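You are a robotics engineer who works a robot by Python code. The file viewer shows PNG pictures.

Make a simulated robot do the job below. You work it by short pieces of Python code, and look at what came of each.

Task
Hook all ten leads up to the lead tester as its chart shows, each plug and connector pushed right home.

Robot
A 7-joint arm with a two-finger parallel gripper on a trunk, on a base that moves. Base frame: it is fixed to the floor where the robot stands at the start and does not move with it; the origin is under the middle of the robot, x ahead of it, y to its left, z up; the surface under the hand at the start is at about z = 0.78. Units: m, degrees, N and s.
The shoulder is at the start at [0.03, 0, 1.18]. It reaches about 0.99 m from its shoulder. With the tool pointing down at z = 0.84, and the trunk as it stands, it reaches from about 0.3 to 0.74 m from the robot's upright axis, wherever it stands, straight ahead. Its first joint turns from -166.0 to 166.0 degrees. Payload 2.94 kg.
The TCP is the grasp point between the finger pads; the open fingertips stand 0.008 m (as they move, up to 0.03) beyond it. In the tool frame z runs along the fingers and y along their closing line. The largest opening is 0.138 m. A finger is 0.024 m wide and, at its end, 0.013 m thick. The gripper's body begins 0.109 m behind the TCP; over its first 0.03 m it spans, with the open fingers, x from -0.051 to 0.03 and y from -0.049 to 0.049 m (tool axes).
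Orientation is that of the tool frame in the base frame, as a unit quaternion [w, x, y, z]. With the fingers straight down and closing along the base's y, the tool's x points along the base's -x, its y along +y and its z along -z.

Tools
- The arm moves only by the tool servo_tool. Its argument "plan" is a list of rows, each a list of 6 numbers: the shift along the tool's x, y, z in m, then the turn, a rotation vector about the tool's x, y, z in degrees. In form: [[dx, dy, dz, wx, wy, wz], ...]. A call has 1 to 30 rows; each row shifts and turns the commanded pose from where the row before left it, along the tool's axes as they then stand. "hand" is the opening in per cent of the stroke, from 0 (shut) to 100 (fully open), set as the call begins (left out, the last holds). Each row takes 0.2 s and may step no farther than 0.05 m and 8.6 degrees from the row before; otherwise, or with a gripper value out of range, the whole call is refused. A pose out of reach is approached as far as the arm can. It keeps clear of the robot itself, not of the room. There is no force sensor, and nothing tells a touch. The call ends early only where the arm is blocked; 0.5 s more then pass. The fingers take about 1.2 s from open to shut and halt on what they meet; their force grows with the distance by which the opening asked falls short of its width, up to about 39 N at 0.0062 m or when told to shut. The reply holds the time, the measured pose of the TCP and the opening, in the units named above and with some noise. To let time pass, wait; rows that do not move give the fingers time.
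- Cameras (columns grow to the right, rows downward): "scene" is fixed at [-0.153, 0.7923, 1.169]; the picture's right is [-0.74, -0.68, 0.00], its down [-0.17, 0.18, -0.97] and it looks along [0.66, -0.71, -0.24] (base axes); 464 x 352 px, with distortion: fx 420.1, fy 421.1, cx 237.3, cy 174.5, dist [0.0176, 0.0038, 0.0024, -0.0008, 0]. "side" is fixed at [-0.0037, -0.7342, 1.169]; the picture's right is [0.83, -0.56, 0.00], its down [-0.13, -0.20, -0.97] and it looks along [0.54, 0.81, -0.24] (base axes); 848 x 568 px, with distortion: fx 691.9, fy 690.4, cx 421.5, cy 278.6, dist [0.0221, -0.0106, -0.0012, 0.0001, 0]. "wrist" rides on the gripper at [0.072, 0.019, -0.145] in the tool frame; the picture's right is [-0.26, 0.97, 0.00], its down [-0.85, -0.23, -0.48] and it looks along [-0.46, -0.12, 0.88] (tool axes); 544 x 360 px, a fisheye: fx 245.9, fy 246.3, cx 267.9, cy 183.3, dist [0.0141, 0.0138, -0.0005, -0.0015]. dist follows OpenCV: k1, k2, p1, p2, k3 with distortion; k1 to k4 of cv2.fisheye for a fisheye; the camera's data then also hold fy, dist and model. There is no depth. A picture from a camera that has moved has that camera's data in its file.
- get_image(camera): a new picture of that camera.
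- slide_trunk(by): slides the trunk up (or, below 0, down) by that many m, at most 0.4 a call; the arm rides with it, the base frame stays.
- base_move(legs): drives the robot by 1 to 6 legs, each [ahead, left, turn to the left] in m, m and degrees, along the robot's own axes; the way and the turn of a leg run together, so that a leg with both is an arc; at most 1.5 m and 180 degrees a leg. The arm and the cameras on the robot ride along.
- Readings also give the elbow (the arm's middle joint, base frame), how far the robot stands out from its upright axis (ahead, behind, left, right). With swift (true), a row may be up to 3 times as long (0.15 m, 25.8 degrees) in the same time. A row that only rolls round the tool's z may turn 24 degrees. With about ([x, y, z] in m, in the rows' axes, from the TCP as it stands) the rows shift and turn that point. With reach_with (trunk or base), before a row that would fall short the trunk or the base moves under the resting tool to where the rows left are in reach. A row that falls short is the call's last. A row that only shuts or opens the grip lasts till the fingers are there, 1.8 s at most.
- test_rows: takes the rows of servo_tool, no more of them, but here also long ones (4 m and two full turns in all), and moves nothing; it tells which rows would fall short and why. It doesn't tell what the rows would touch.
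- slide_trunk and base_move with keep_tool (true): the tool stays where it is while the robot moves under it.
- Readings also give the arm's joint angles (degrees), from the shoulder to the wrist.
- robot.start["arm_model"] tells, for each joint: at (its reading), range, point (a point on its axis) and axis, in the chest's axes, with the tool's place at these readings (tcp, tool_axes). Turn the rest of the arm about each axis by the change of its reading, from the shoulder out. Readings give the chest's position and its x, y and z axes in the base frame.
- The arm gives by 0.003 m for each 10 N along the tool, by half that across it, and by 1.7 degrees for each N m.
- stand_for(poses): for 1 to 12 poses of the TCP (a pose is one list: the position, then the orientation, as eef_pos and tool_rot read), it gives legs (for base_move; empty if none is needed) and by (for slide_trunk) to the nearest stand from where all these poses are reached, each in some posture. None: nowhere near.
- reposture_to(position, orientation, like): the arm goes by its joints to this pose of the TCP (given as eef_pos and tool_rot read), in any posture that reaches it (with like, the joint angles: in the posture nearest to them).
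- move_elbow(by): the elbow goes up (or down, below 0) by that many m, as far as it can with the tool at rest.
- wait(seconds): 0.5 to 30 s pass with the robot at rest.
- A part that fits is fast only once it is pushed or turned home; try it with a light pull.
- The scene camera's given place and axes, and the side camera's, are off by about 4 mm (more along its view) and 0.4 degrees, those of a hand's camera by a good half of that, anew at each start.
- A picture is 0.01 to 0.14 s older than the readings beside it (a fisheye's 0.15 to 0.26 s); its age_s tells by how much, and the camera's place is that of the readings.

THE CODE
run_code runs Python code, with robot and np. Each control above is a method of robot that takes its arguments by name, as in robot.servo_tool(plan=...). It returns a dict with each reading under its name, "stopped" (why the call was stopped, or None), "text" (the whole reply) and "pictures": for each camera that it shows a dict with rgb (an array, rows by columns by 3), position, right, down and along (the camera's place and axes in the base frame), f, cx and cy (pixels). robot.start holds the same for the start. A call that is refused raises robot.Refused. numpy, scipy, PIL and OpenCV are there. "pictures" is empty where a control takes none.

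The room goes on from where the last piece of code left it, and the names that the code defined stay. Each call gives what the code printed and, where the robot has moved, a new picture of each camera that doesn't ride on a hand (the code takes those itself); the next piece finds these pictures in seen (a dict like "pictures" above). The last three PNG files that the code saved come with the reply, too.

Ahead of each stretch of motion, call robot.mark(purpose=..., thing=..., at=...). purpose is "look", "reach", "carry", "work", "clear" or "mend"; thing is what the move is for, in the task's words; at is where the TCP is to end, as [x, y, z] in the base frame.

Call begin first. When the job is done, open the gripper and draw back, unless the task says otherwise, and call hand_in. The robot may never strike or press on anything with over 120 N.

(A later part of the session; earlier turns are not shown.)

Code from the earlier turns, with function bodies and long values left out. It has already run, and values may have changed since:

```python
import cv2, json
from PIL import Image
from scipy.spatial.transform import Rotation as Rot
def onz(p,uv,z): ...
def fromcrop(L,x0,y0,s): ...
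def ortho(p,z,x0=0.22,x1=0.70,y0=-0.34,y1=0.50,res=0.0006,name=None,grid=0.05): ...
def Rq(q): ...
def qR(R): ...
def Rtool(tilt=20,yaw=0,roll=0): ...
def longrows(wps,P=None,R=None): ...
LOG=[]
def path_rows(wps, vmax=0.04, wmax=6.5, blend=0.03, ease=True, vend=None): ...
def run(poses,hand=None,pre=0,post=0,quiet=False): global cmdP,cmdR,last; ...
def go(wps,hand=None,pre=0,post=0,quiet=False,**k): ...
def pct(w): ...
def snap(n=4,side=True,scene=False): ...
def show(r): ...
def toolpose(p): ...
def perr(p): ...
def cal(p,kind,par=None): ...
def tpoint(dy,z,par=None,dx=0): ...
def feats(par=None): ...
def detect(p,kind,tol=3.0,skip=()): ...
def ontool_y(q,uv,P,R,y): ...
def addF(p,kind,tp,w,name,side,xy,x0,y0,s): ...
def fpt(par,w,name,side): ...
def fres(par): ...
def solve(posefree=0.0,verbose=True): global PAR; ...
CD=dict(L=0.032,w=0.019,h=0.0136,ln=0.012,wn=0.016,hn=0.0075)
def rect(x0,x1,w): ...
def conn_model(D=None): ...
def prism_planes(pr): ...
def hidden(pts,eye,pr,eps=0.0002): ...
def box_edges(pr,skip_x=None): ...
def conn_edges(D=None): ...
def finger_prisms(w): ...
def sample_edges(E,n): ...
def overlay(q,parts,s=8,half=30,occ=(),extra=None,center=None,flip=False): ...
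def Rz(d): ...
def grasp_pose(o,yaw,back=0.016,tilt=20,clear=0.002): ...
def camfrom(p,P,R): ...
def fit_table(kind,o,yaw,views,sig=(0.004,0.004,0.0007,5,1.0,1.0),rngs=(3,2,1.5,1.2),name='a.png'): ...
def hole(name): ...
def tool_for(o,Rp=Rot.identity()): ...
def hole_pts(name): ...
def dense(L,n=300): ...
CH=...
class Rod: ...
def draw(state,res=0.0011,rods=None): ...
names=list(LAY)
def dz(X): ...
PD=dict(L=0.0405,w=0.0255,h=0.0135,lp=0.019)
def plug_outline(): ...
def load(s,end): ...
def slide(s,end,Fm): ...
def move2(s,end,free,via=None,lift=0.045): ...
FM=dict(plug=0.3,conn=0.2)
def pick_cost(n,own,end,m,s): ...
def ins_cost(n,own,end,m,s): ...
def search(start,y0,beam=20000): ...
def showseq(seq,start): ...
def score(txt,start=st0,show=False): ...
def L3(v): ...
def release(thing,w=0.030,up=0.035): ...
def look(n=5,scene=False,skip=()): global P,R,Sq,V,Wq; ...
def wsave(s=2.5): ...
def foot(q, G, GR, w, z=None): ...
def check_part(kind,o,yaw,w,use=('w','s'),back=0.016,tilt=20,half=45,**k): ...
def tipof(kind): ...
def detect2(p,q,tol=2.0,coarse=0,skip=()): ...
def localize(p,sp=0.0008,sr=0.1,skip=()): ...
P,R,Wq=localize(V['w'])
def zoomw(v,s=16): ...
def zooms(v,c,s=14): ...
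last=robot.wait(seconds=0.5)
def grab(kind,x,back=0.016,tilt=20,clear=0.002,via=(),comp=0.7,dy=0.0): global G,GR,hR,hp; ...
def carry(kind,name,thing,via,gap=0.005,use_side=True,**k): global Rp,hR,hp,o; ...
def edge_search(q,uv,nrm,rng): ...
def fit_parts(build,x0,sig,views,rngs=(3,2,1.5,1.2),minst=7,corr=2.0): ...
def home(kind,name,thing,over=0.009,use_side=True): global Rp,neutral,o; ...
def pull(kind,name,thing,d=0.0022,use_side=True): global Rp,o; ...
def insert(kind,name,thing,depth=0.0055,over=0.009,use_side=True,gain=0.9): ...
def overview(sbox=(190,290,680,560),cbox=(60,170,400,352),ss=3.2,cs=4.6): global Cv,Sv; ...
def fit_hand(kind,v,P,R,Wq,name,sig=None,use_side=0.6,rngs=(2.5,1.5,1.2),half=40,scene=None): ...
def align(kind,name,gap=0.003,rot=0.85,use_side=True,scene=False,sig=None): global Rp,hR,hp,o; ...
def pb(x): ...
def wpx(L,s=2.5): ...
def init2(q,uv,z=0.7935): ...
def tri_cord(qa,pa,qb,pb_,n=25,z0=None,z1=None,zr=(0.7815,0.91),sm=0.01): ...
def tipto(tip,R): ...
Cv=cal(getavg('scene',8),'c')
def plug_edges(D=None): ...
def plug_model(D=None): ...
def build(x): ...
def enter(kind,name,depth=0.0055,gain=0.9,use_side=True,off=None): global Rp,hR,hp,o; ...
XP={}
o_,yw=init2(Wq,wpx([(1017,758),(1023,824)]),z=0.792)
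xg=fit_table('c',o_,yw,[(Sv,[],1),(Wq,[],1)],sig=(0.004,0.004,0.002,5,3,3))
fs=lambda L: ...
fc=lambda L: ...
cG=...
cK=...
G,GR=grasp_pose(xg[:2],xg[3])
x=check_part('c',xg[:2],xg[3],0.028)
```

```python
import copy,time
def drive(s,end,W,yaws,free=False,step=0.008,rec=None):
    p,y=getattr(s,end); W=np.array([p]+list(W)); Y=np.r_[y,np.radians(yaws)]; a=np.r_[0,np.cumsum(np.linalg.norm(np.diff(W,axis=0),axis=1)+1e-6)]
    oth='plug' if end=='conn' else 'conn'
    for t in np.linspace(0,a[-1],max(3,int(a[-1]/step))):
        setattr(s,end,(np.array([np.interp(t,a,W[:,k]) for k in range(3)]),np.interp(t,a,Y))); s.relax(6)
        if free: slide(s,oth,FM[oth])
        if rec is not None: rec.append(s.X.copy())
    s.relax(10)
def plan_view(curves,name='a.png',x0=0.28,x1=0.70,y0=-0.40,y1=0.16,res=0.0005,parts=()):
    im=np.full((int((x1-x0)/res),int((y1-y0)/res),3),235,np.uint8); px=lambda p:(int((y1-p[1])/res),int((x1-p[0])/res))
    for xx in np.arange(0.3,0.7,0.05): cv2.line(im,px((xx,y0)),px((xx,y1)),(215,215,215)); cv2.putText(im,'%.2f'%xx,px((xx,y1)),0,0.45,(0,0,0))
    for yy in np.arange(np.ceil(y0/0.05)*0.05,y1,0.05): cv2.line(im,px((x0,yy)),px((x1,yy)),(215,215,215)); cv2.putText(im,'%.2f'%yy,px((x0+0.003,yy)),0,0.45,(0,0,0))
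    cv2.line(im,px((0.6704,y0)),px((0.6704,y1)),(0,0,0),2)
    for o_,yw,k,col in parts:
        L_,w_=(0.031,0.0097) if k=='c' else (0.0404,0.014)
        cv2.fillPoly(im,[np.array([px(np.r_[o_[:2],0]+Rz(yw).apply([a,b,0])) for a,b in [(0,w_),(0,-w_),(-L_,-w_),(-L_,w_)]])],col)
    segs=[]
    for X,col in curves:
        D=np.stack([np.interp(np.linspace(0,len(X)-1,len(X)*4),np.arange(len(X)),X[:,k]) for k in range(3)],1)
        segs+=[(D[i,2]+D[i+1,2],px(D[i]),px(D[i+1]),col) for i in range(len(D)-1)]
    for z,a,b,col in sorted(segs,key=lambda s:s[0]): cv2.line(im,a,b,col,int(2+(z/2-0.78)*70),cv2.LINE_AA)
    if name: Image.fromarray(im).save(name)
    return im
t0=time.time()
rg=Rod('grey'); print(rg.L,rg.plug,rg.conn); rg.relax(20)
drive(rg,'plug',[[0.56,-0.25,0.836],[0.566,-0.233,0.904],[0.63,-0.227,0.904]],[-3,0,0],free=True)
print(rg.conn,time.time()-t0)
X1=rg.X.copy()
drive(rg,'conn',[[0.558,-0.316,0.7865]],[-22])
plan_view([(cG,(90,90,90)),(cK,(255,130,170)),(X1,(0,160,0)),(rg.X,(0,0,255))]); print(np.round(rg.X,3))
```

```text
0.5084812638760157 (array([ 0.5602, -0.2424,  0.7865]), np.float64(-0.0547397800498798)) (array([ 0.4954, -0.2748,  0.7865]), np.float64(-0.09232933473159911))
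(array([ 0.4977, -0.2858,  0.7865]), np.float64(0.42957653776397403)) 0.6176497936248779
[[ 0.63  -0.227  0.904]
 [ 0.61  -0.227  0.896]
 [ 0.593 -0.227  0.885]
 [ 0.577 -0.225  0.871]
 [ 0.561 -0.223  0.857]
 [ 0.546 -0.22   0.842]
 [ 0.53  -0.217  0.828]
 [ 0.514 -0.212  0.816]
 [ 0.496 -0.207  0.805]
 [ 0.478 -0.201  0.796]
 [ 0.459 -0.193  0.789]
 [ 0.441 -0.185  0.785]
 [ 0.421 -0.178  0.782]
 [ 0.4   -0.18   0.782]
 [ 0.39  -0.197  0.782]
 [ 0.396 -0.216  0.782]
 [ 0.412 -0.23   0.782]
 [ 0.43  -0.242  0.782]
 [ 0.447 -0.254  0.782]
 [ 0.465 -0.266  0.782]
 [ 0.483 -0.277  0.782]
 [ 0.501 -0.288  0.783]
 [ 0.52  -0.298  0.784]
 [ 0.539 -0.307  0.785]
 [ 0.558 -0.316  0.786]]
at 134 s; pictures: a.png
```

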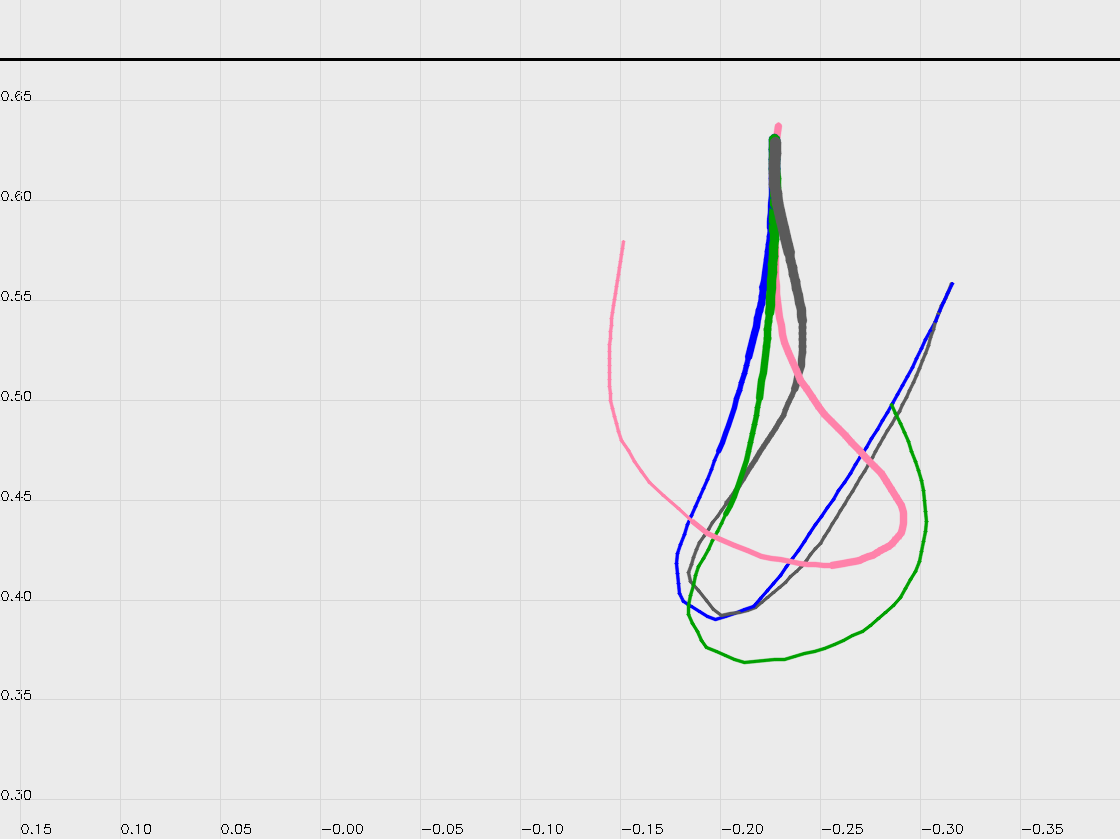

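```python
def crossings(A,B):
    out=[]
    for i in range(len(A)-1):
        for j in range(len(B)-1):
            M=np.array([A[i+1,:2]-A[i,:2],B[j,:2]-B[j+1,:2]]).T
            if abs(np.linalg.det(M))<1e-9: continue
            t,u=np.linalg.solve(M,B[j,:2]-A[i,:2])
            if 0<=t<1 and 0<=u<1: out.append((round(i+t,1),round(j+u,1),int(1000*(A[i,2]+t*(A[i+1,2]-A[i,2])-B[j,2]-u*(B[j+1,2]-B[j,2])))))
    return out
ims=[]
for W,Y in [([[0.55,-0.316,0.81],[0.49,-0.315,0.82],[0.48,-0.31,0.875],[0.50,-0.235,0.885],[0.54,-0.165,0.87],[0.585,-0.159,0.836],[0.639,-0.159,0.834]],[-18,0,0,0,0,0,0]),
            ([[0.55,-0.32,0.81],[0.505,-0.335,0.82],[0.495,-0.33,0.88],[0.505,-0.235,0.885],[0.54,-0.165,0.87],[0.585,-0.159,0.836],[0.639,-0.159,0.834]],[-15,10,10,0,0,0,0])]:
    s=copy.deepcopy(rg); rec=[]; drive(s,'conn',W,Y,rec=rec)
    for X in rec[::3]: print(np.round(X[-1],3),[(float(a),float(b),c) for a,b,c in crossings(X,cK) if a>12])
    print()
    ims.append(plan_view([(cK,(255,130,170))]+[(X,(0,int(200*k/7),int(255-255*k/7))) for k,X in enumerate([rec[i] for i in np.linspace(0,len(rec)-1,8).astype(int)])],None,y1=-0.05))
Image.fromarray(np.hstack(ims)).save('a.png')
```

```text
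[ 0.558 -0.316  0.786] [(16.4, 18.3, -30), (19.5, 10.3, -52)]
[ 0.55  -0.316  0.81 ] [(16.6, 18.2, -31), (19.6, 10.5, -48)]
[ 0.526 -0.316  0.814] [(17.7, 17.2, -38), (20.1, 11.6, -45)]
[ 0.501 -0.315  0.818] []
[ 0.488 -0.314  0.833] []
[ 0.483 -0.312  0.857] []
[ 0.482 -0.303  0.876] [(21.4, 12.9, 13), (21.1, 13.4, 10)]
[ 0.488 -0.28   0.879] [(19.9, 15.8, 1), (22.8, 10.9, 34)]
[ 0.494 -0.256  0.882] [(19.3, 16.9, 0), (23.7, 9.3, 45)]
[ 0.501 -0.233  0.884] [(18.8, 17.7, 3)]
[ 0.514 -0.211  0.88 ] [(18.2, 18.3, 0)]
[ 0.526 -0.19   0.875] [(17.7, 19.0, -1)]
[ 0.538 -0.169  0.871] [(17.3, 19.4, -3)]
[ 0.556 -0.163  0.858] [(16.8, 19.6, -8)]
[ 0.575 -0.16   0.843] [(16.4, 19.9, -11)]
[ 0.598 -0.159  0.835] [(15.7, 20.1, -11)]
[ 0.622 -0.159  0.835] [(14.9, 20.2, -10)]

[ 0.558 -0.316  0.786] [(16.4, 18.3, -30), (19.5, 10.3, -52)]
[ 0.55 -0.32  0.81] [(16.5, 18.2, -30), (19.5, 10.6, -47)]
[ 0.527 -0.328  0.815] [(17.2, 17.4, -38), (19.6, 11.8, -46)]
[ 0.505 -0.335  0.821] []
[ 0.501 -0.333  0.845] []
[ 0.497 -0.331  0.869] [(18.1, 16.2, -20), (19.6, 13.2, -12)]
[ 0.496 -0.316  0.881] [(18.6, 15.4, -15), (19.8, 13.2, -5)]
[ 0.499 -0.292  0.882] [(19.1, 14.9, -12), (20.9, 12.1, 10)]
[ 0.502 -0.267  0.883] [(18.7, 15.9, -14), (22.4, 10.5, 34)]
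[ 0.504 -0.243  0.885] [(18.3, 16.7, -12)]
[ 0.513 -0.22   0.882] [(17.9, 17.5, -13)]
[ 0.523 -0.198  0.877] [(17.4, 18.2, -12)]
[ 0.534 -0.176  0.872] [(17.0, 18.8, -12)]
[ 0.549 -0.164  0.863] [(16.6, 19.2, -13)]
[ 0.569 -0.161  0.848] [(16.2, 19.4, -16)]
[ 0.59  -0.159  0.836] [(15.6, 19.6, -16)]
[ 0.614 -0.159  0.835] [(14.7, 19.8, -14)]
[ 0.639 -0.159  0.834] [(13.8, 20.2, -11)]
at 134 s; pictures: a.png
```

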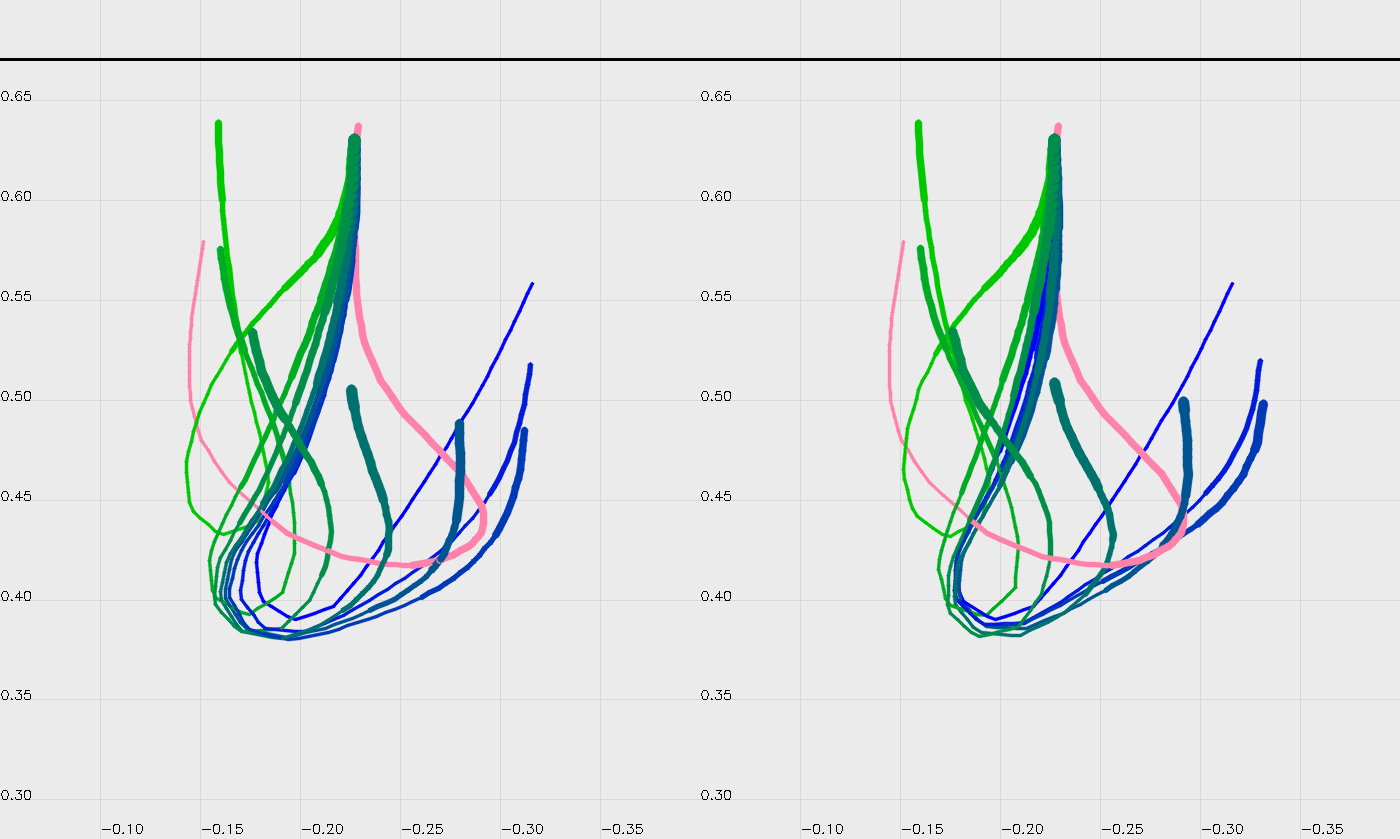

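```python
import os; print(os.cpu_count())
for n in names:
    r=Rod(n); print(n,'%.3f'%r.L,np.round(r.plug[0][:2]+0.0404*np.array([np.cos(r.plug[1]),np.sin(r.plug[1])]),3),round(np.degrees(r.plug[1])),np.round(r.conn[0][:2]+0.031*np.array([np.cos(r.conn[1]),np.sin(r.conn[1])]),3),round(np.degrees(r.conn[1])))
for l in LOG: print('%.1f'%l[0],np.round(l[1],3),np.round(l[2].as_euler('ZYX',degrees=True),0),'%.1f'%(l[5]*1000)) if l[0]<89 else None
```

```text
2
green 0.499 [0.553 0.431] -3 [0.48  0.401] -3
white 0.520 [0.599 0.376] 0 [0.501 0.33 ] -5
red 0.502 [0.55 0.29] 2 [0.482 0.262] -2
purple 0.504 [0.573 0.241] 8 [0.505 0.194] 23
yellow 0.506 [0.525 0.099] -34 [0.449 0.091] -45
black 0.503 [0.562 0.046] -2 [0.491 0.012] -1
orange 0.504 [ 0.584 -0.015] 0 [ 0.515 -0.052] 0
blue 0.499 [ 0.553 -0.101] -1 [ 0.483 -0.137] -1
pink 0.508 [ 0.616 -0.154] 0 [ 0.547 -0.194] 0
grey 0.508 [ 0.601 -0.245] -3 [ 0.526 -0.278] -5
2.5 [ 0.47  -0.11   0.985] [180.  20. 180.] 30.1
5.8 [ 0.521 -0.193  0.844] [-179.   20. -180.] 30.1
7.1 [ 0.52  -0.194  0.814] [-179.   20. -180.] 30.1
7.8 [ 0.52  -0.194  0.814] [-179.   20. -180.] 19.7
9.6 [ 0.624 -0.227  0.862] [180.  20. 180.] 19.7
11.5 [ 0.645 -0.227  0.862] [180.  20. 180.] 19.7
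12.6 [ 0.65  -0.227  0.862] [180.  20. 180.] 19.7
13.3 [ 0.653 -0.227  0.862] [180.  20. 180.] 19.7
14.4 [ 0.641 -0.227  0.862] [180.  20. 180.] 19.7
15.8 [ 0.629 -0.227  0.895] [180.  20. 180.] 30.0
17.9 [ 0.494 -0.051  0.842] [-179.   20.  180.] 30.0
19.1 [ 0.493 -0.051  0.814] [-179.   20. -180.] 30.0
19.8 [ 0.493 -0.051  0.814] [-179.   20. -180.] 20.4
21.7 [ 0.626 -0.091  0.863] [180.  20. 180.] 20.4
22.5 [ 0.63  -0.089  0.862] [180.  21. 180.] 20.4
24.7 [ 0.636 -0.09   0.862] [180.  21. 180.] 19.6
26.3 [ 0.652 -0.09   0.862] [180.  21. 180.] 19.6
28.1 [ 0.642 -0.09   0.862] [180.  21. 180.] 19.6
29.5 [ 0.629 -0.09   0.895] [180.  21. 180.] 26.8
32.8 [0.461 0.265 0.842] [175.  20. 180.] 26.8
34.2 [0.461 0.263 0.814] [176.  20. 180.] 26.8
34.9 [0.461 0.263 0.814] [176.  20. 180.] 19.7
37.4 [0.626 0.181 0.862] [180.  20. 180.] 19.7
38.9 [0.639 0.182 0.863] [180.  20. 180.] 19.7
40.5 [0.654 0.182 0.863] [180.  20. 180.] 19.7
41.8 [0.643 0.182 0.863] [180.  20. 180.] 19.7
43.3 [0.631 0.182 0.896] [180.  20. 180.] 28.8
45.4 [0.485 0.187 0.842] [-154.   20. -180.] 28.8
46.6 [0.486 0.186 0.814] [-154.   20. -180.] 28.8
47.4 [0.486 0.186 0.814] [-154.   20. -180.] 20.0
50.3 [0.627 0.317 0.862] [180.  20. 180.] 20.0
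51.6 [0.627 0.317 0.861] [ 180.   24. -180.] 20.0
53.1 [0.636 0.318 0.86 ] [ 180.   24. -180.] 20.0
54.6 [0.652 0.318 0.86 ] [ 180.   24. -180.] 20.0
55.9 [0.641 0.318 0.86 ] [ 180.   24. -180.] 20.0
57.5 [0.627 0.318 0.892] [ 180.   24. -180.] 32.0
59.2 [0.602 0.27  0.83 ] [175.  40. 180.] 32.0
60.9 [0.6   0.312 0.828] [175.  40. 180.] 32.0
62.1 [0.6   0.321 0.828] [175.  40. 180.] 49.2
63.5 [0.604 0.321 0.82 ] [175.  40. 180.] 49.2
64.9 [0.619 0.318 0.812] [175.  40. 180.] 49.2
66.2 [0.618 0.311 0.812] [175.  40. 180.] 28.0
68.6 [0.613 0.317 0.93 ] [180.  40. 180.] 28.0
70.3 [0.624 0.318 0.93 ] [180.  40. 180.] 28.0
72.0 [0.646 0.318 0.93 ] [180.  40. 180.] 28.0
72.9 [0.649 0.318 0.93 ] [180.  40. 180.] 27.5
74.2 [0.635 0.318 0.93 ] [180.  40. 180.] 27.5
75.9 [0.613 0.318 0.957] [180.  40. 180.] 37.9
78.5 [0.508 0.116 0.842] [148.  20. 180.] 37.9
79.7 [0.508 0.115 0.814] [146.  20. 180.] 37.9
80.4 [0.508 0.115 0.814] [146.  20. 180.] 27.7
83.3 [0.62  0.181 0.932] [180.  20. 180.] 27.7
85.0 [0.63  0.182 0.933] [180.  20. 180.] 27.7
86.9 [0.653 0.182 0.933] [180.  20. 180.] 27.7
88.2 [0.642 0.182 0.933] [180.  20. 180.] 27.7
at 134 s; pictures: none, as the robot has not moved
```

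```python
grab('c',x)
print('opening',last['opening'])
def viaR(L,tilt=20,off=0.015):
    return [(tipto(np.array(p)+Rz(y).apply([off,0,0]),Rtool(tilt,y)),Rtool(tilt,y)) for p,y in L]
if 0.0185<last['opening']<0.0215:
    carry('c','J','grey connector',via=lambda Tp,TR:viaR([((0.552,-0.318,0.808),-18),((0.465,-0.325,0.825),-3),((0.462,-0.315,0.885),0),((0.495,-0.225,0.89),0),((0.545,-0.163,0.868),0)])+[(Tp-[0.04,0,0],TR)],vmax=0.035)
```

```text
t 135.0 n=3 cmd [ 0.5627 -0.3176  0.8135] err mm [ 1.5 -0.4  0.9] rot [ 0.1  -0.08 -0.12] open 27.7 
t 135.8 n=1 cmd [ 0.5627 -0.3176  0.8135] err mm [ 1.4 -0.4  1.1] rot [ 0.1  -0.08 -0.12] open 20.1 
loc n=2 shift [-1.18  0.04 -0.74] rms 0.07 | true-cmd [ 0.98 -0.45  0.68] [ 0.07  0.02 -0.1 ]
hp [-0.0141  0.      0.0352]
opening 0.0201
t 139.5 n=18 cmd [ 0.6274 -0.1592  0.8624] err mm [-0.2  1.4  0.1] rot [0.   0.08 0.  ] open 20.1 
loc n=8 shift [-0.26 -0.38 -1.11] rms 0.05 | true-cmd [-1.01  1.44 -0.35] [-0.    0.12  0.01]
  inhand change [0.43 0.06 0.07] [-0.19  0.59  0.01] med 0.24 81 | tip-hole [-5.64  1.44 -0.58] ypr [-0.18  0.71  0.01] | rigid [-6.07  1.45 -0.44]
at 140 s; pictures: scene, side, a.png, w.png
```

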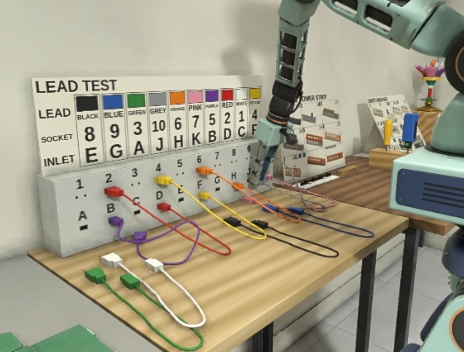

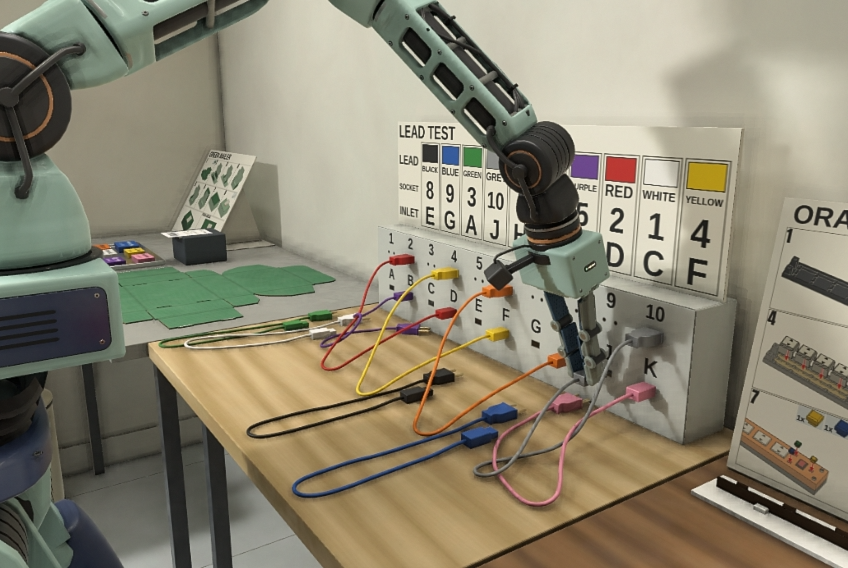

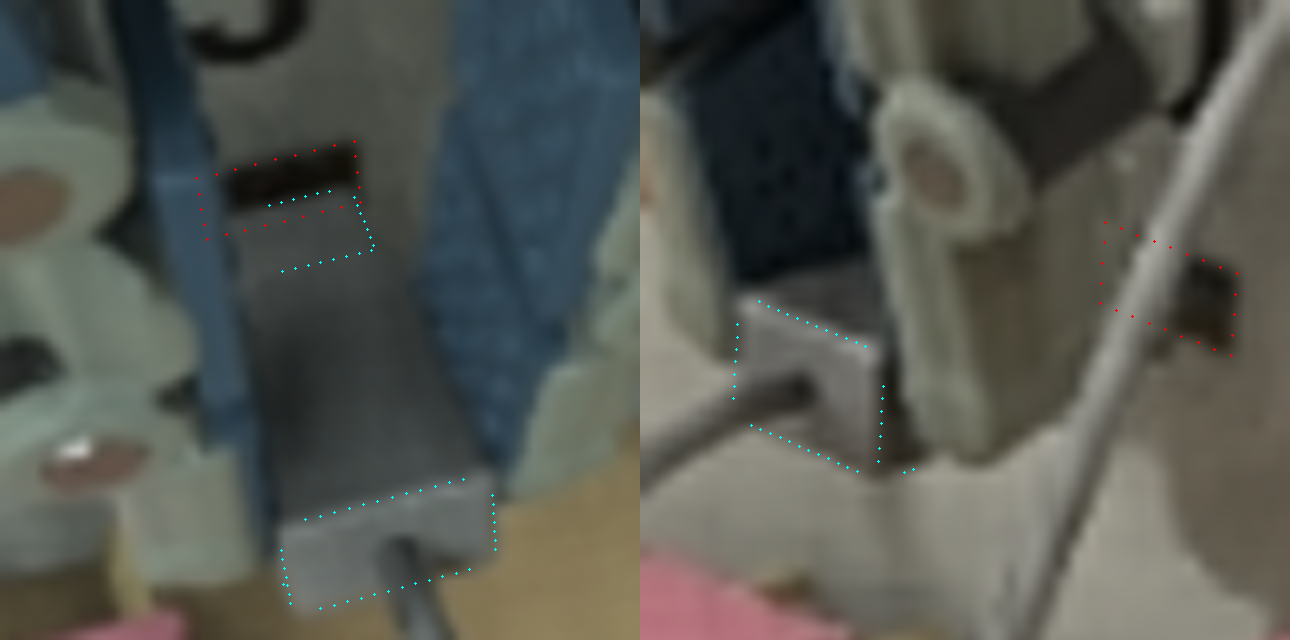

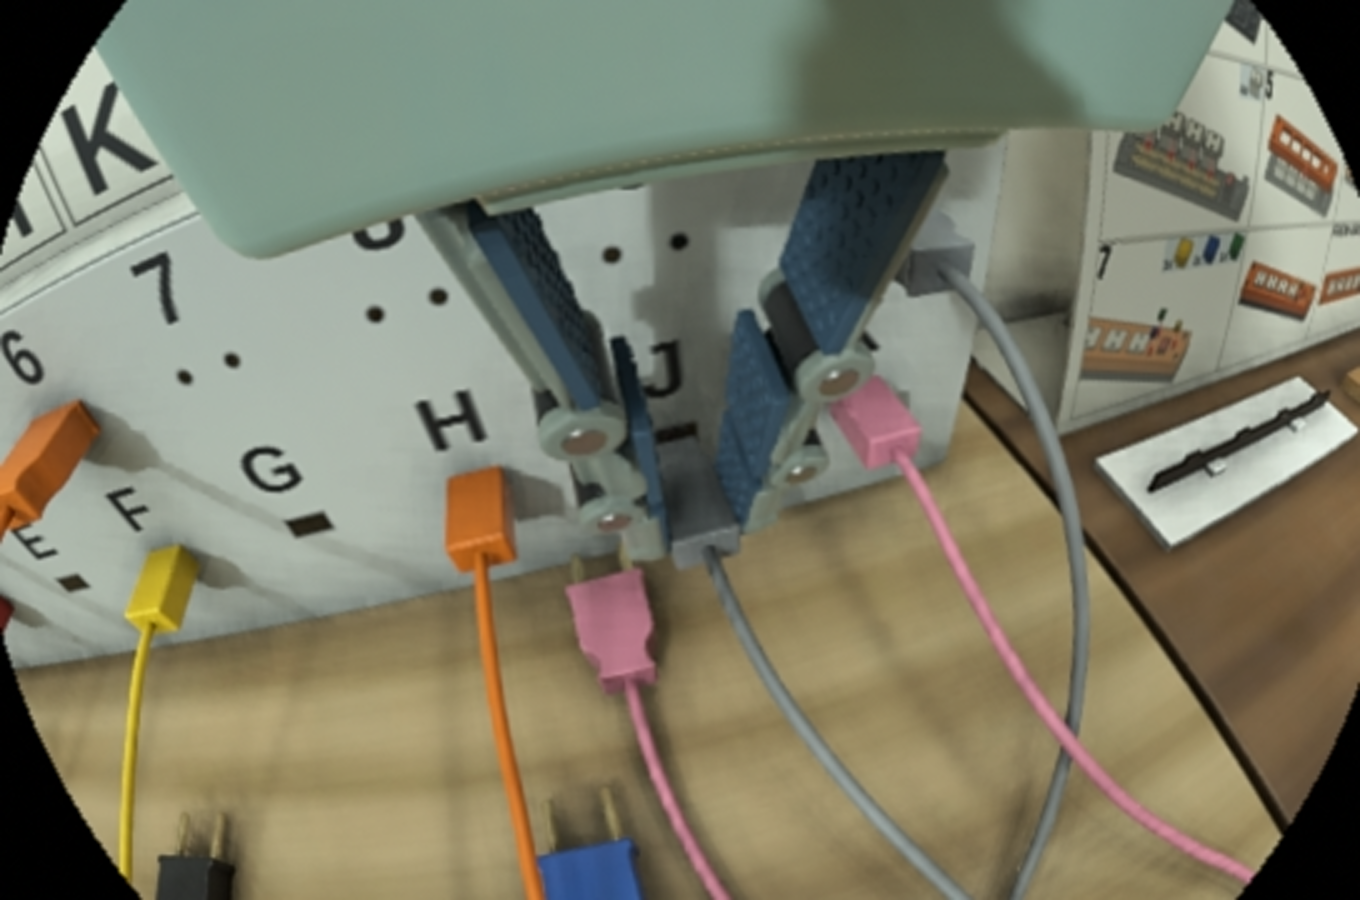

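```python
ok=insert('c','J','grey connector'); print(ok)
```

```text
t 141.2 n=8 cmd [ 0.6385 -0.1603  0.8626] err mm [-2.6 -0.4 -0.3] rot [0.07 0.42 0.25] open 20.1 
loc n=8 shift [ 0.42  0.47 -0.38] rms 0.05 | true-cmd [-2.63  0.53 -0.43] [0.12 0.44 0.32]
  inhand change [-0.01 -0.    0.  ] [-0.01  0.1   0.  ] med 0.18 73 | tip-hole [ 3.71 -0.36 -0.74] ypr [0.12 1.14 0.14] | rigid [ 3.72 -0.36 -0.71]
t 142.7 n=7 cmd [ 0.6538 -0.1603  0.8626] err mm [-8.8  0.6 -0.2] rot [0.43 1.24 0.19] open 20.1 
loc n=8 shift [-0.07 -0.37 -0.28] rms 0.28 | true-cmd [-8.18  0.47 -0.07] [0.37 1.04 0.28]
  inhand change [ 0.   -0.01  0.02] [-0.    0.12  0.01] med 0.31 76 | tip-hole [13.09 -0.34 -0.77] ypr [0.09 1.75 0.39] | rigid [13.09 -0.33 -0.74]
pressed: gap -0.30
t 144.0 n=6 cmd [ 0.6434 -0.1603  0.8626] err mm [ 2.6  0.5 -0.5] rot [ 0.19 -0.04  0.27] open 20.1 
loc n=7 shift [ 0.32 -0.35 -0.15] rms 0.05 | true-cmd [ 1.43  0.66 -0.62] [0.1  0.04 0.13]
  inhand change [0.   0.01 0.  ] [-0.05  0.07  0.02] med 0.24 75 | tip-hole [12.82 -0.38 -0.65] ypr [-0.1   0.71  0.13] | rigid [12.82 -0.37 -0.63]
pulled: gap -0.02 moved back 0.77
True
at 144 s; pictures: scene, side, a.png, w.png
```

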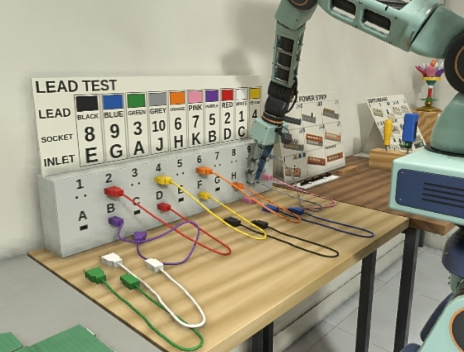

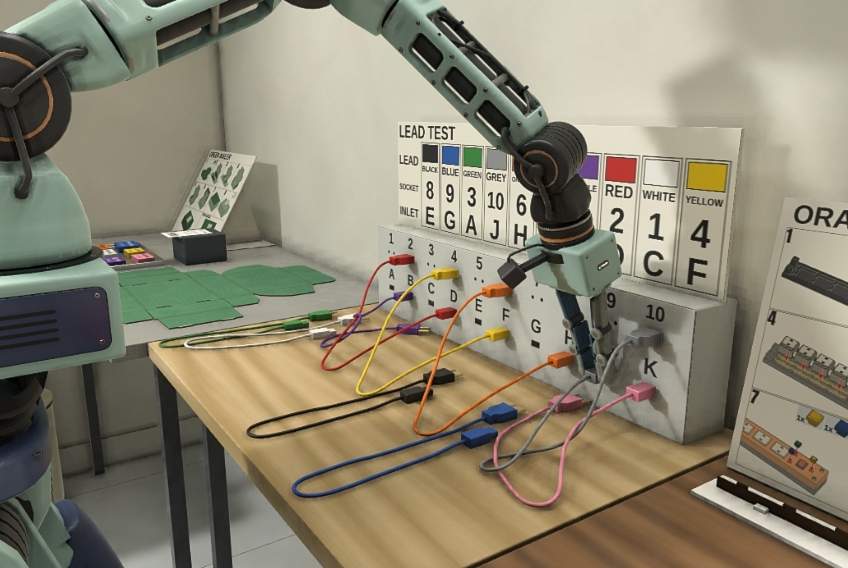

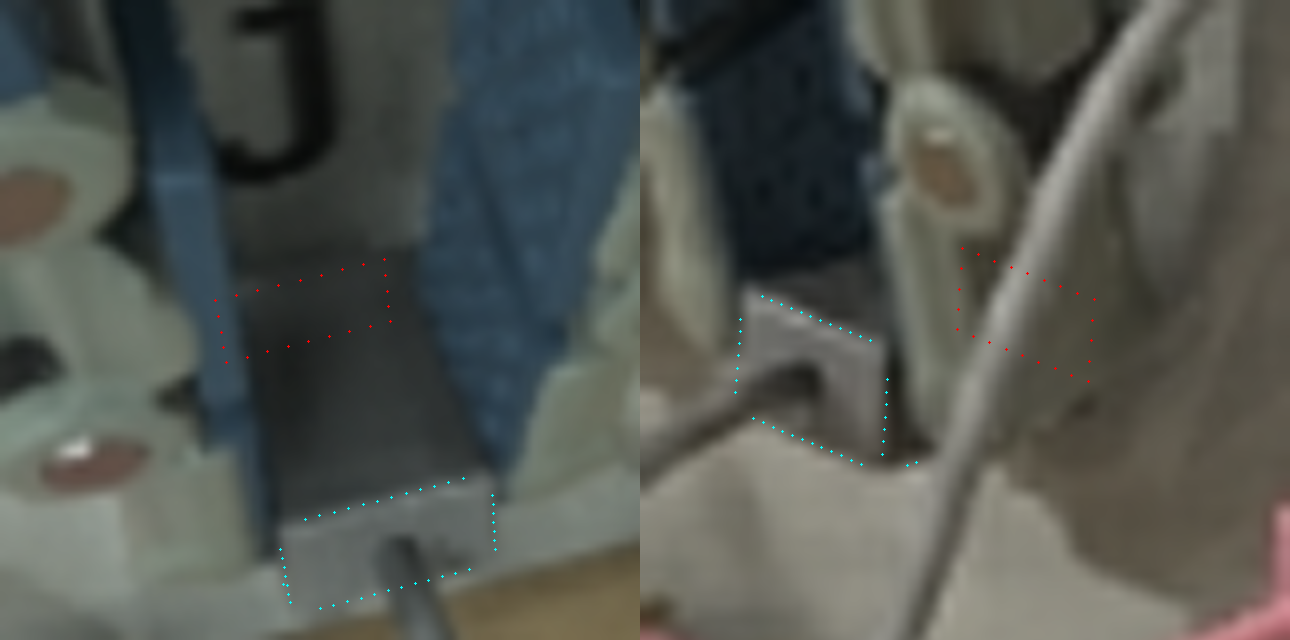

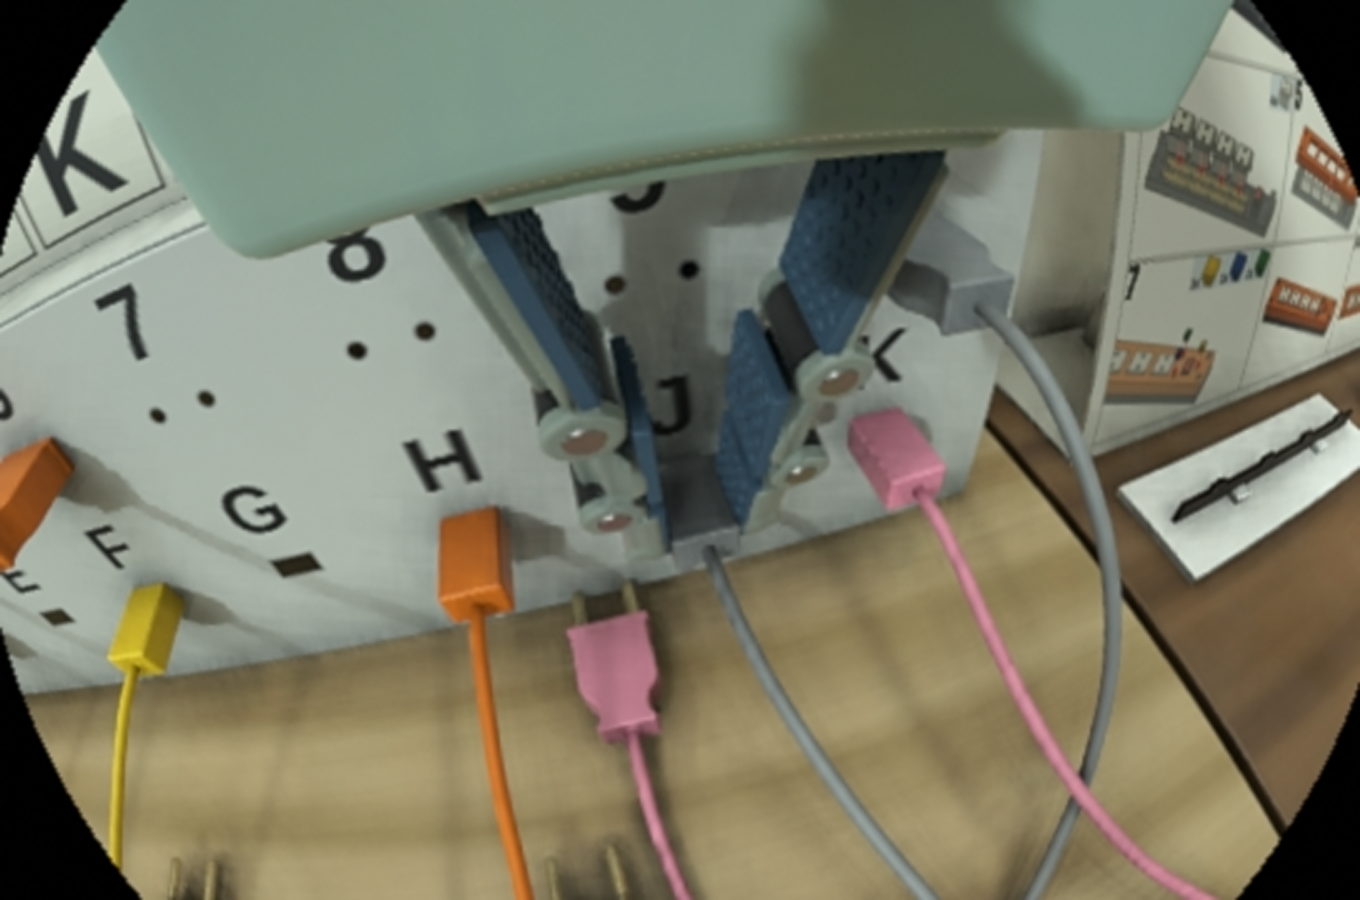

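```python
look(scene=True)
overview(sbox=(380,310,700,530),cbox=(220,140,380,245),ss=4.6,cs=9)
o_,yw=init2(Wq,wpx([(608,621),(630,733)]),z=0.793); print(o_,yw)
XP['pink.p']=fit_table('p',o_,yw,[(Sv,[],1),(Wq,[],1)],sig=(0.004,0.004,0.002,5,3,3))
```

```text
loc n=7 shift [ 0.32 -0.35 -0.15] rms 0.05 | true-cmd [ 1.43  0.66 -0.62] [0.1  0.04 0.13]
[ 0.6502 -0.1243] -0.840786370106739
part [ 0.6512 -0.1233  0.7866] yaw,pitch,roll [ 0.8 -0.6  0.5] med 0.19 193
at 144 s; pictures: b.png, c.png, a.png
```

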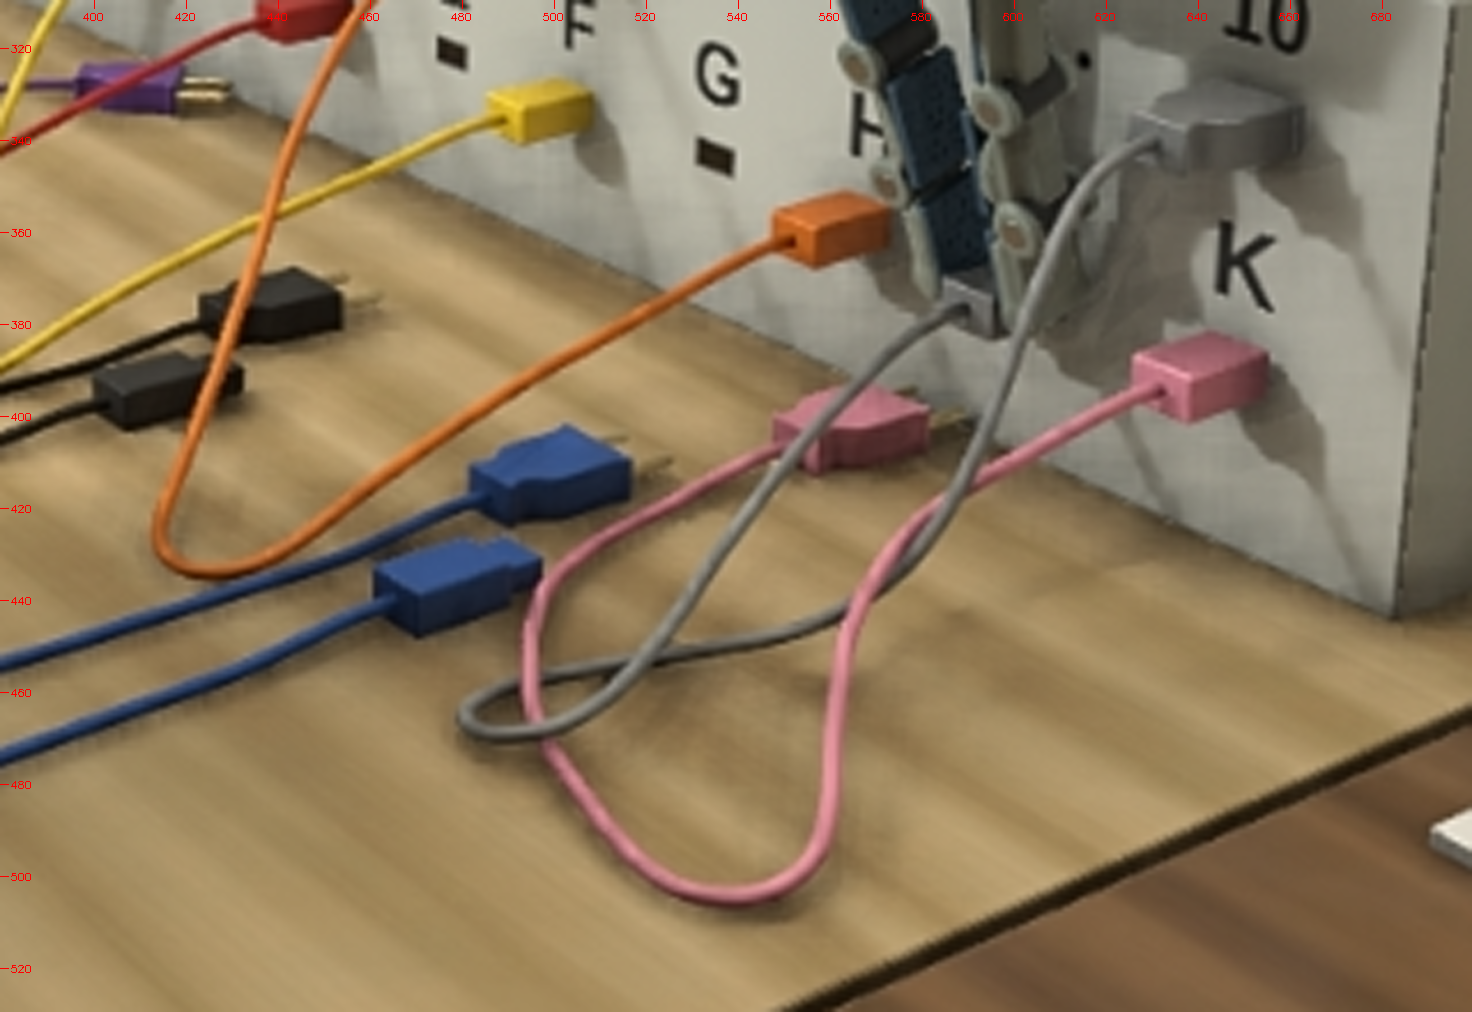

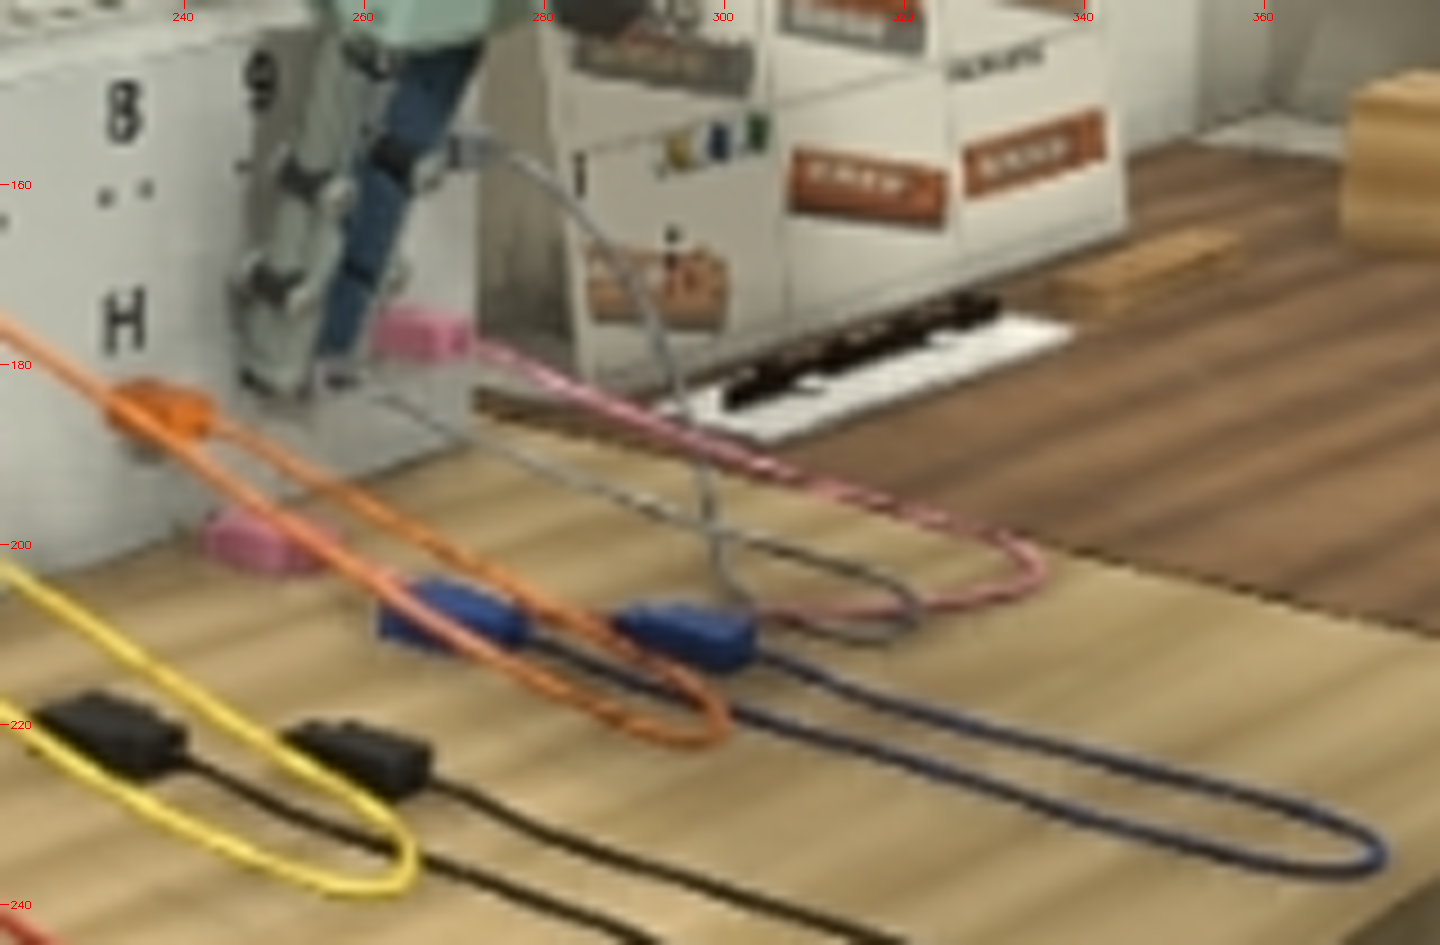

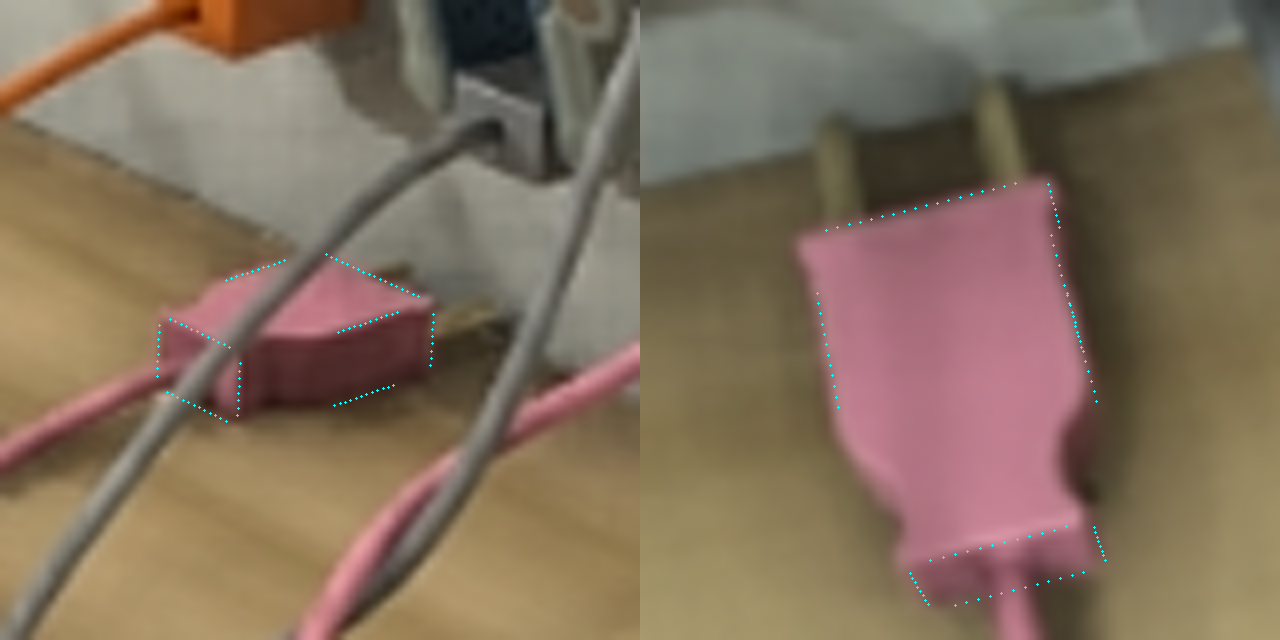

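```python
def front(s,end):
    p,y=getattr(s,end); L_=0.0404 if end=='plug' else 0.031
    return np.r_[p[:2]+L_*np.array([np.cos(y),np.sin(y)]),np.degrees(y)]
_slide=slide
def slideW(s,end,Fm):
    _slide(s,end,Fm); p,y=getattr(s,end); ex=(0.0594 if end=='plug' else 0.044)*np.cos(y)+0.0095*abs(np.sin(y))+p[0]-0.6704
    if ex>0: setattr(s,end,(p-[ex,0,0],y))
slide=slideW
def simple(s,end,free=True,step=0.012):
    p,y=getattr(s,end); tg=hole(CH[s.name][0])-[0.0405,0,0] if end=='plug' else hole(CH[s.name][1])-[0.031,0,0]
    drive(s,end,[p+[0.005,0,0.045],tg-[0.06,0,0],tg],[np.degrees(y),0,0],free=free,step=step)
CASES=[('pink','conn',(0.6207,-0.1567,-7.5)),('orange','conn',(0.5908,-0.0139,-4.9)),('red','conn',(0.651,0.31,-5)),('purple','conn',(0.643,0.255,-35)),('yellow','plug',(0.462,0.0677,-70)),('grey','plug',(0.587,-0.328,-22.6))]
def evalp(pr,show=False):
    Lg,mu,tw,fp,fc_=pr; FM.update(plug=fp,conn=fc_); E=[]
    for n,end,ob in CASES:
        s=Rod(n,Lg,mu,tw); s.relax(10); simple(s,end); f=front(s,'plug' if end=='conn' else 'conn')
        E.append(np.hypot(np.linalg.norm(f[:2]-ob[:2])*1000,(f[2]-ob[2])*0.6))
        if show: print(n,np.round(f,3),ob)
    return np.array(E)
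rng=np.random.default_rng(0); TRY=[]; t0=time.time()
while time.time()-t0<100:
    pr=(rng.uniform(0.075,0.125),rng.uniform(0.2,1.0),rng.uniform(0.5,1.5),np.exp(rng.uniform(np.log(0.08),np.log(0.6))),np.exp(rng.uniform(np.log(0.04),np.log(0.4))))
    try: TRY.append((pr,evalp(pr)))
    except Exception as e: pass
print(len(TRY))
for pr,E in sorted(TRY,key=lambda t:t[1].sum())[:8]: print(np.round(pr,3),np.round(E))
```

```text
28
[0.096 0.854 1.127 0.553 0.094] [  5.   7. 104.  76.  31.  70.]
[0.091 0.589 1.389 0.525 0.091] [  6.   7. 104.  76.  30.  75.]
[0.096 0.696 1.495 0.541 0.115] [  5.   7. 104.  77.  31.  75.]
[0.106 0.942 0.94  0.548 0.126] [  5.   8. 104.  78.  34.  70.]
[0.076 0.299 1.171 0.295 0.165] [  6.   7. 104.  76.  28.  83.]
[0.092 0.544 1.466 0.248 0.073] [  6.  12. 104.  81.  34.  66.]
[0.101 0.943 0.566 0.436 0.047] [  5.  10. 104.  78.  44.  66.]
[0.087 0.91  0.726 0.103 0.078] [ 12.  18. 100.  75.  26.  77.]
at 144 s; pictures: none, as the robot has not moved
```

```python
slide=_slide; FM.update(plug=0.3,conn=0.2)
fs=lambda L:fromcrop(L,380,310,4.6); fc=lambda L:fromcrop(L,220,140,9)
cJ=tri_cord(Sv,fs([(965,310),(915,337),(860,380),(800,445),(745,520),(695,595),(650,655),(605,697),(550,728),(500,736),(465,720),(480,695),(540,675),(640,660),(740,645),(830,615),(900,570),(950,505),(990,420),(1020,340),(1050,260),(1090,185),(1125,155),(1155,143)]),
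  Cv,fc([(350,385),(400,405),(470,437),(550,470),(630,500),(720,530),(800,552),(870,575),(908,602),(912,625),(880,640),(820,635),(760,615),(725,575),(708,510),(695,440),(675,370),(645,300),(605,240),(560,195),(520,165),(490,150)]),n=34,z0=0.8335,z1=0.9035)
print(np.round(cJ,3))
pk=np.array([onz(Sv,fs([u]),z)[0] for u,z in [((778,450),.7865),((720,480),.785),((660,510),.7835),((600,538),.7825),((555,572),.7825),((535,610),.784),((530,670),.788)]]); print(np.round(pk,3))
print(np.round(onz(Wq,wpx([(632,735),(650,805),(668,860),(686,898)]),0.785),3))
for nm,k in [('blue.p','p'),('blue.c','c')]:
    XP[nm]=fit_table(k,XP[nm][:2],XP[nm][3],[(Sv,[],1),(Cv,[],0.7)],name=None)
x=XP['blue.p']; G,GR=grasp_pose(x[:2],x[3],0.0165,20,0.0017)
Image.fromarray(overlay(Sv,[(x[:3],Rot.from_euler('ZYX',x[3:6],degrees=True),plug_edges(),plug_model())],10,50,[],foot(Sv,G,GR,0.036))).save('a.png')
```

```text
[[ 0.638 -0.161  0.834]
 [ 0.62  -0.161  0.831]
 [ 0.602 -0.163  0.827]
 [ 0.585 -0.167  0.823]
 [ 0.568 -0.172  0.818]
 [ 0.551 -0.178  0.813]
 [ 0.535 -0.184  0.808]
 [ 0.519 -0.191  0.803]
 [ 0.502 -0.199  0.8  ]
 [ 0.486 -0.207  0.796]
 [ 0.47  -0.212  0.793]
 [ 0.455 -0.215  0.791]
 [ 0.444 -0.212  0.787]
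 [ 0.435 -0.202  0.785]
 [ 0.435 -0.197  0.791]
 [ 0.446 -0.201  0.796]
 [ 0.458 -0.205  0.796]
 [ 0.471 -0.208  0.795]
 [ 0.484 -0.211  0.795]
 [ 0.498 -0.214  0.794]
 [ 0.513 -0.216  0.793]
 [ 0.525 -0.22   0.797]
 [ 0.533 -0.228  0.804]
 [ 0.539 -0.234  0.813]
 [ 0.546 -0.238  0.823]
 [ 0.552 -0.24   0.834]
 [ 0.559 -0.24   0.844]
 [ 0.564 -0.24   0.855]
 [ 0.571 -0.238  0.866]
 [ 0.579 -0.236  0.876]
 [ 0.588 -0.233  0.885]
 [ 0.599 -0.23   0.894]
 [ 0.613 -0.228  0.901]
 [ 0.629 -0.228  0.904]]
[[ 0.605 -0.123  0.786]
 [ 0.579 -0.127  0.785]
 [ 0.554 -0.13   0.784]
 [ 0.53  -0.132  0.782]
 [ 0.507 -0.141  0.782]
 [ 0.487 -0.158  0.784]
 [ 0.46  -0.188  0.788]]
[[ 0.61  -0.123  0.785]
 [ 0.586 -0.124  0.785]
 [ 0.568 -0.125  0.785]
 [ 0.555 -0.127  0.785]]
part [ 0.557  -0.1004  0.7862] yaw,pitch,roll [ 1.3 -0.2  0. ] med 0.14 196
part [ 0.4868 -0.137   0.7862] yaw,pitch,roll [1.7 0.4 0.5] med 0.20 299
at 144 s; pictures: a.png
```

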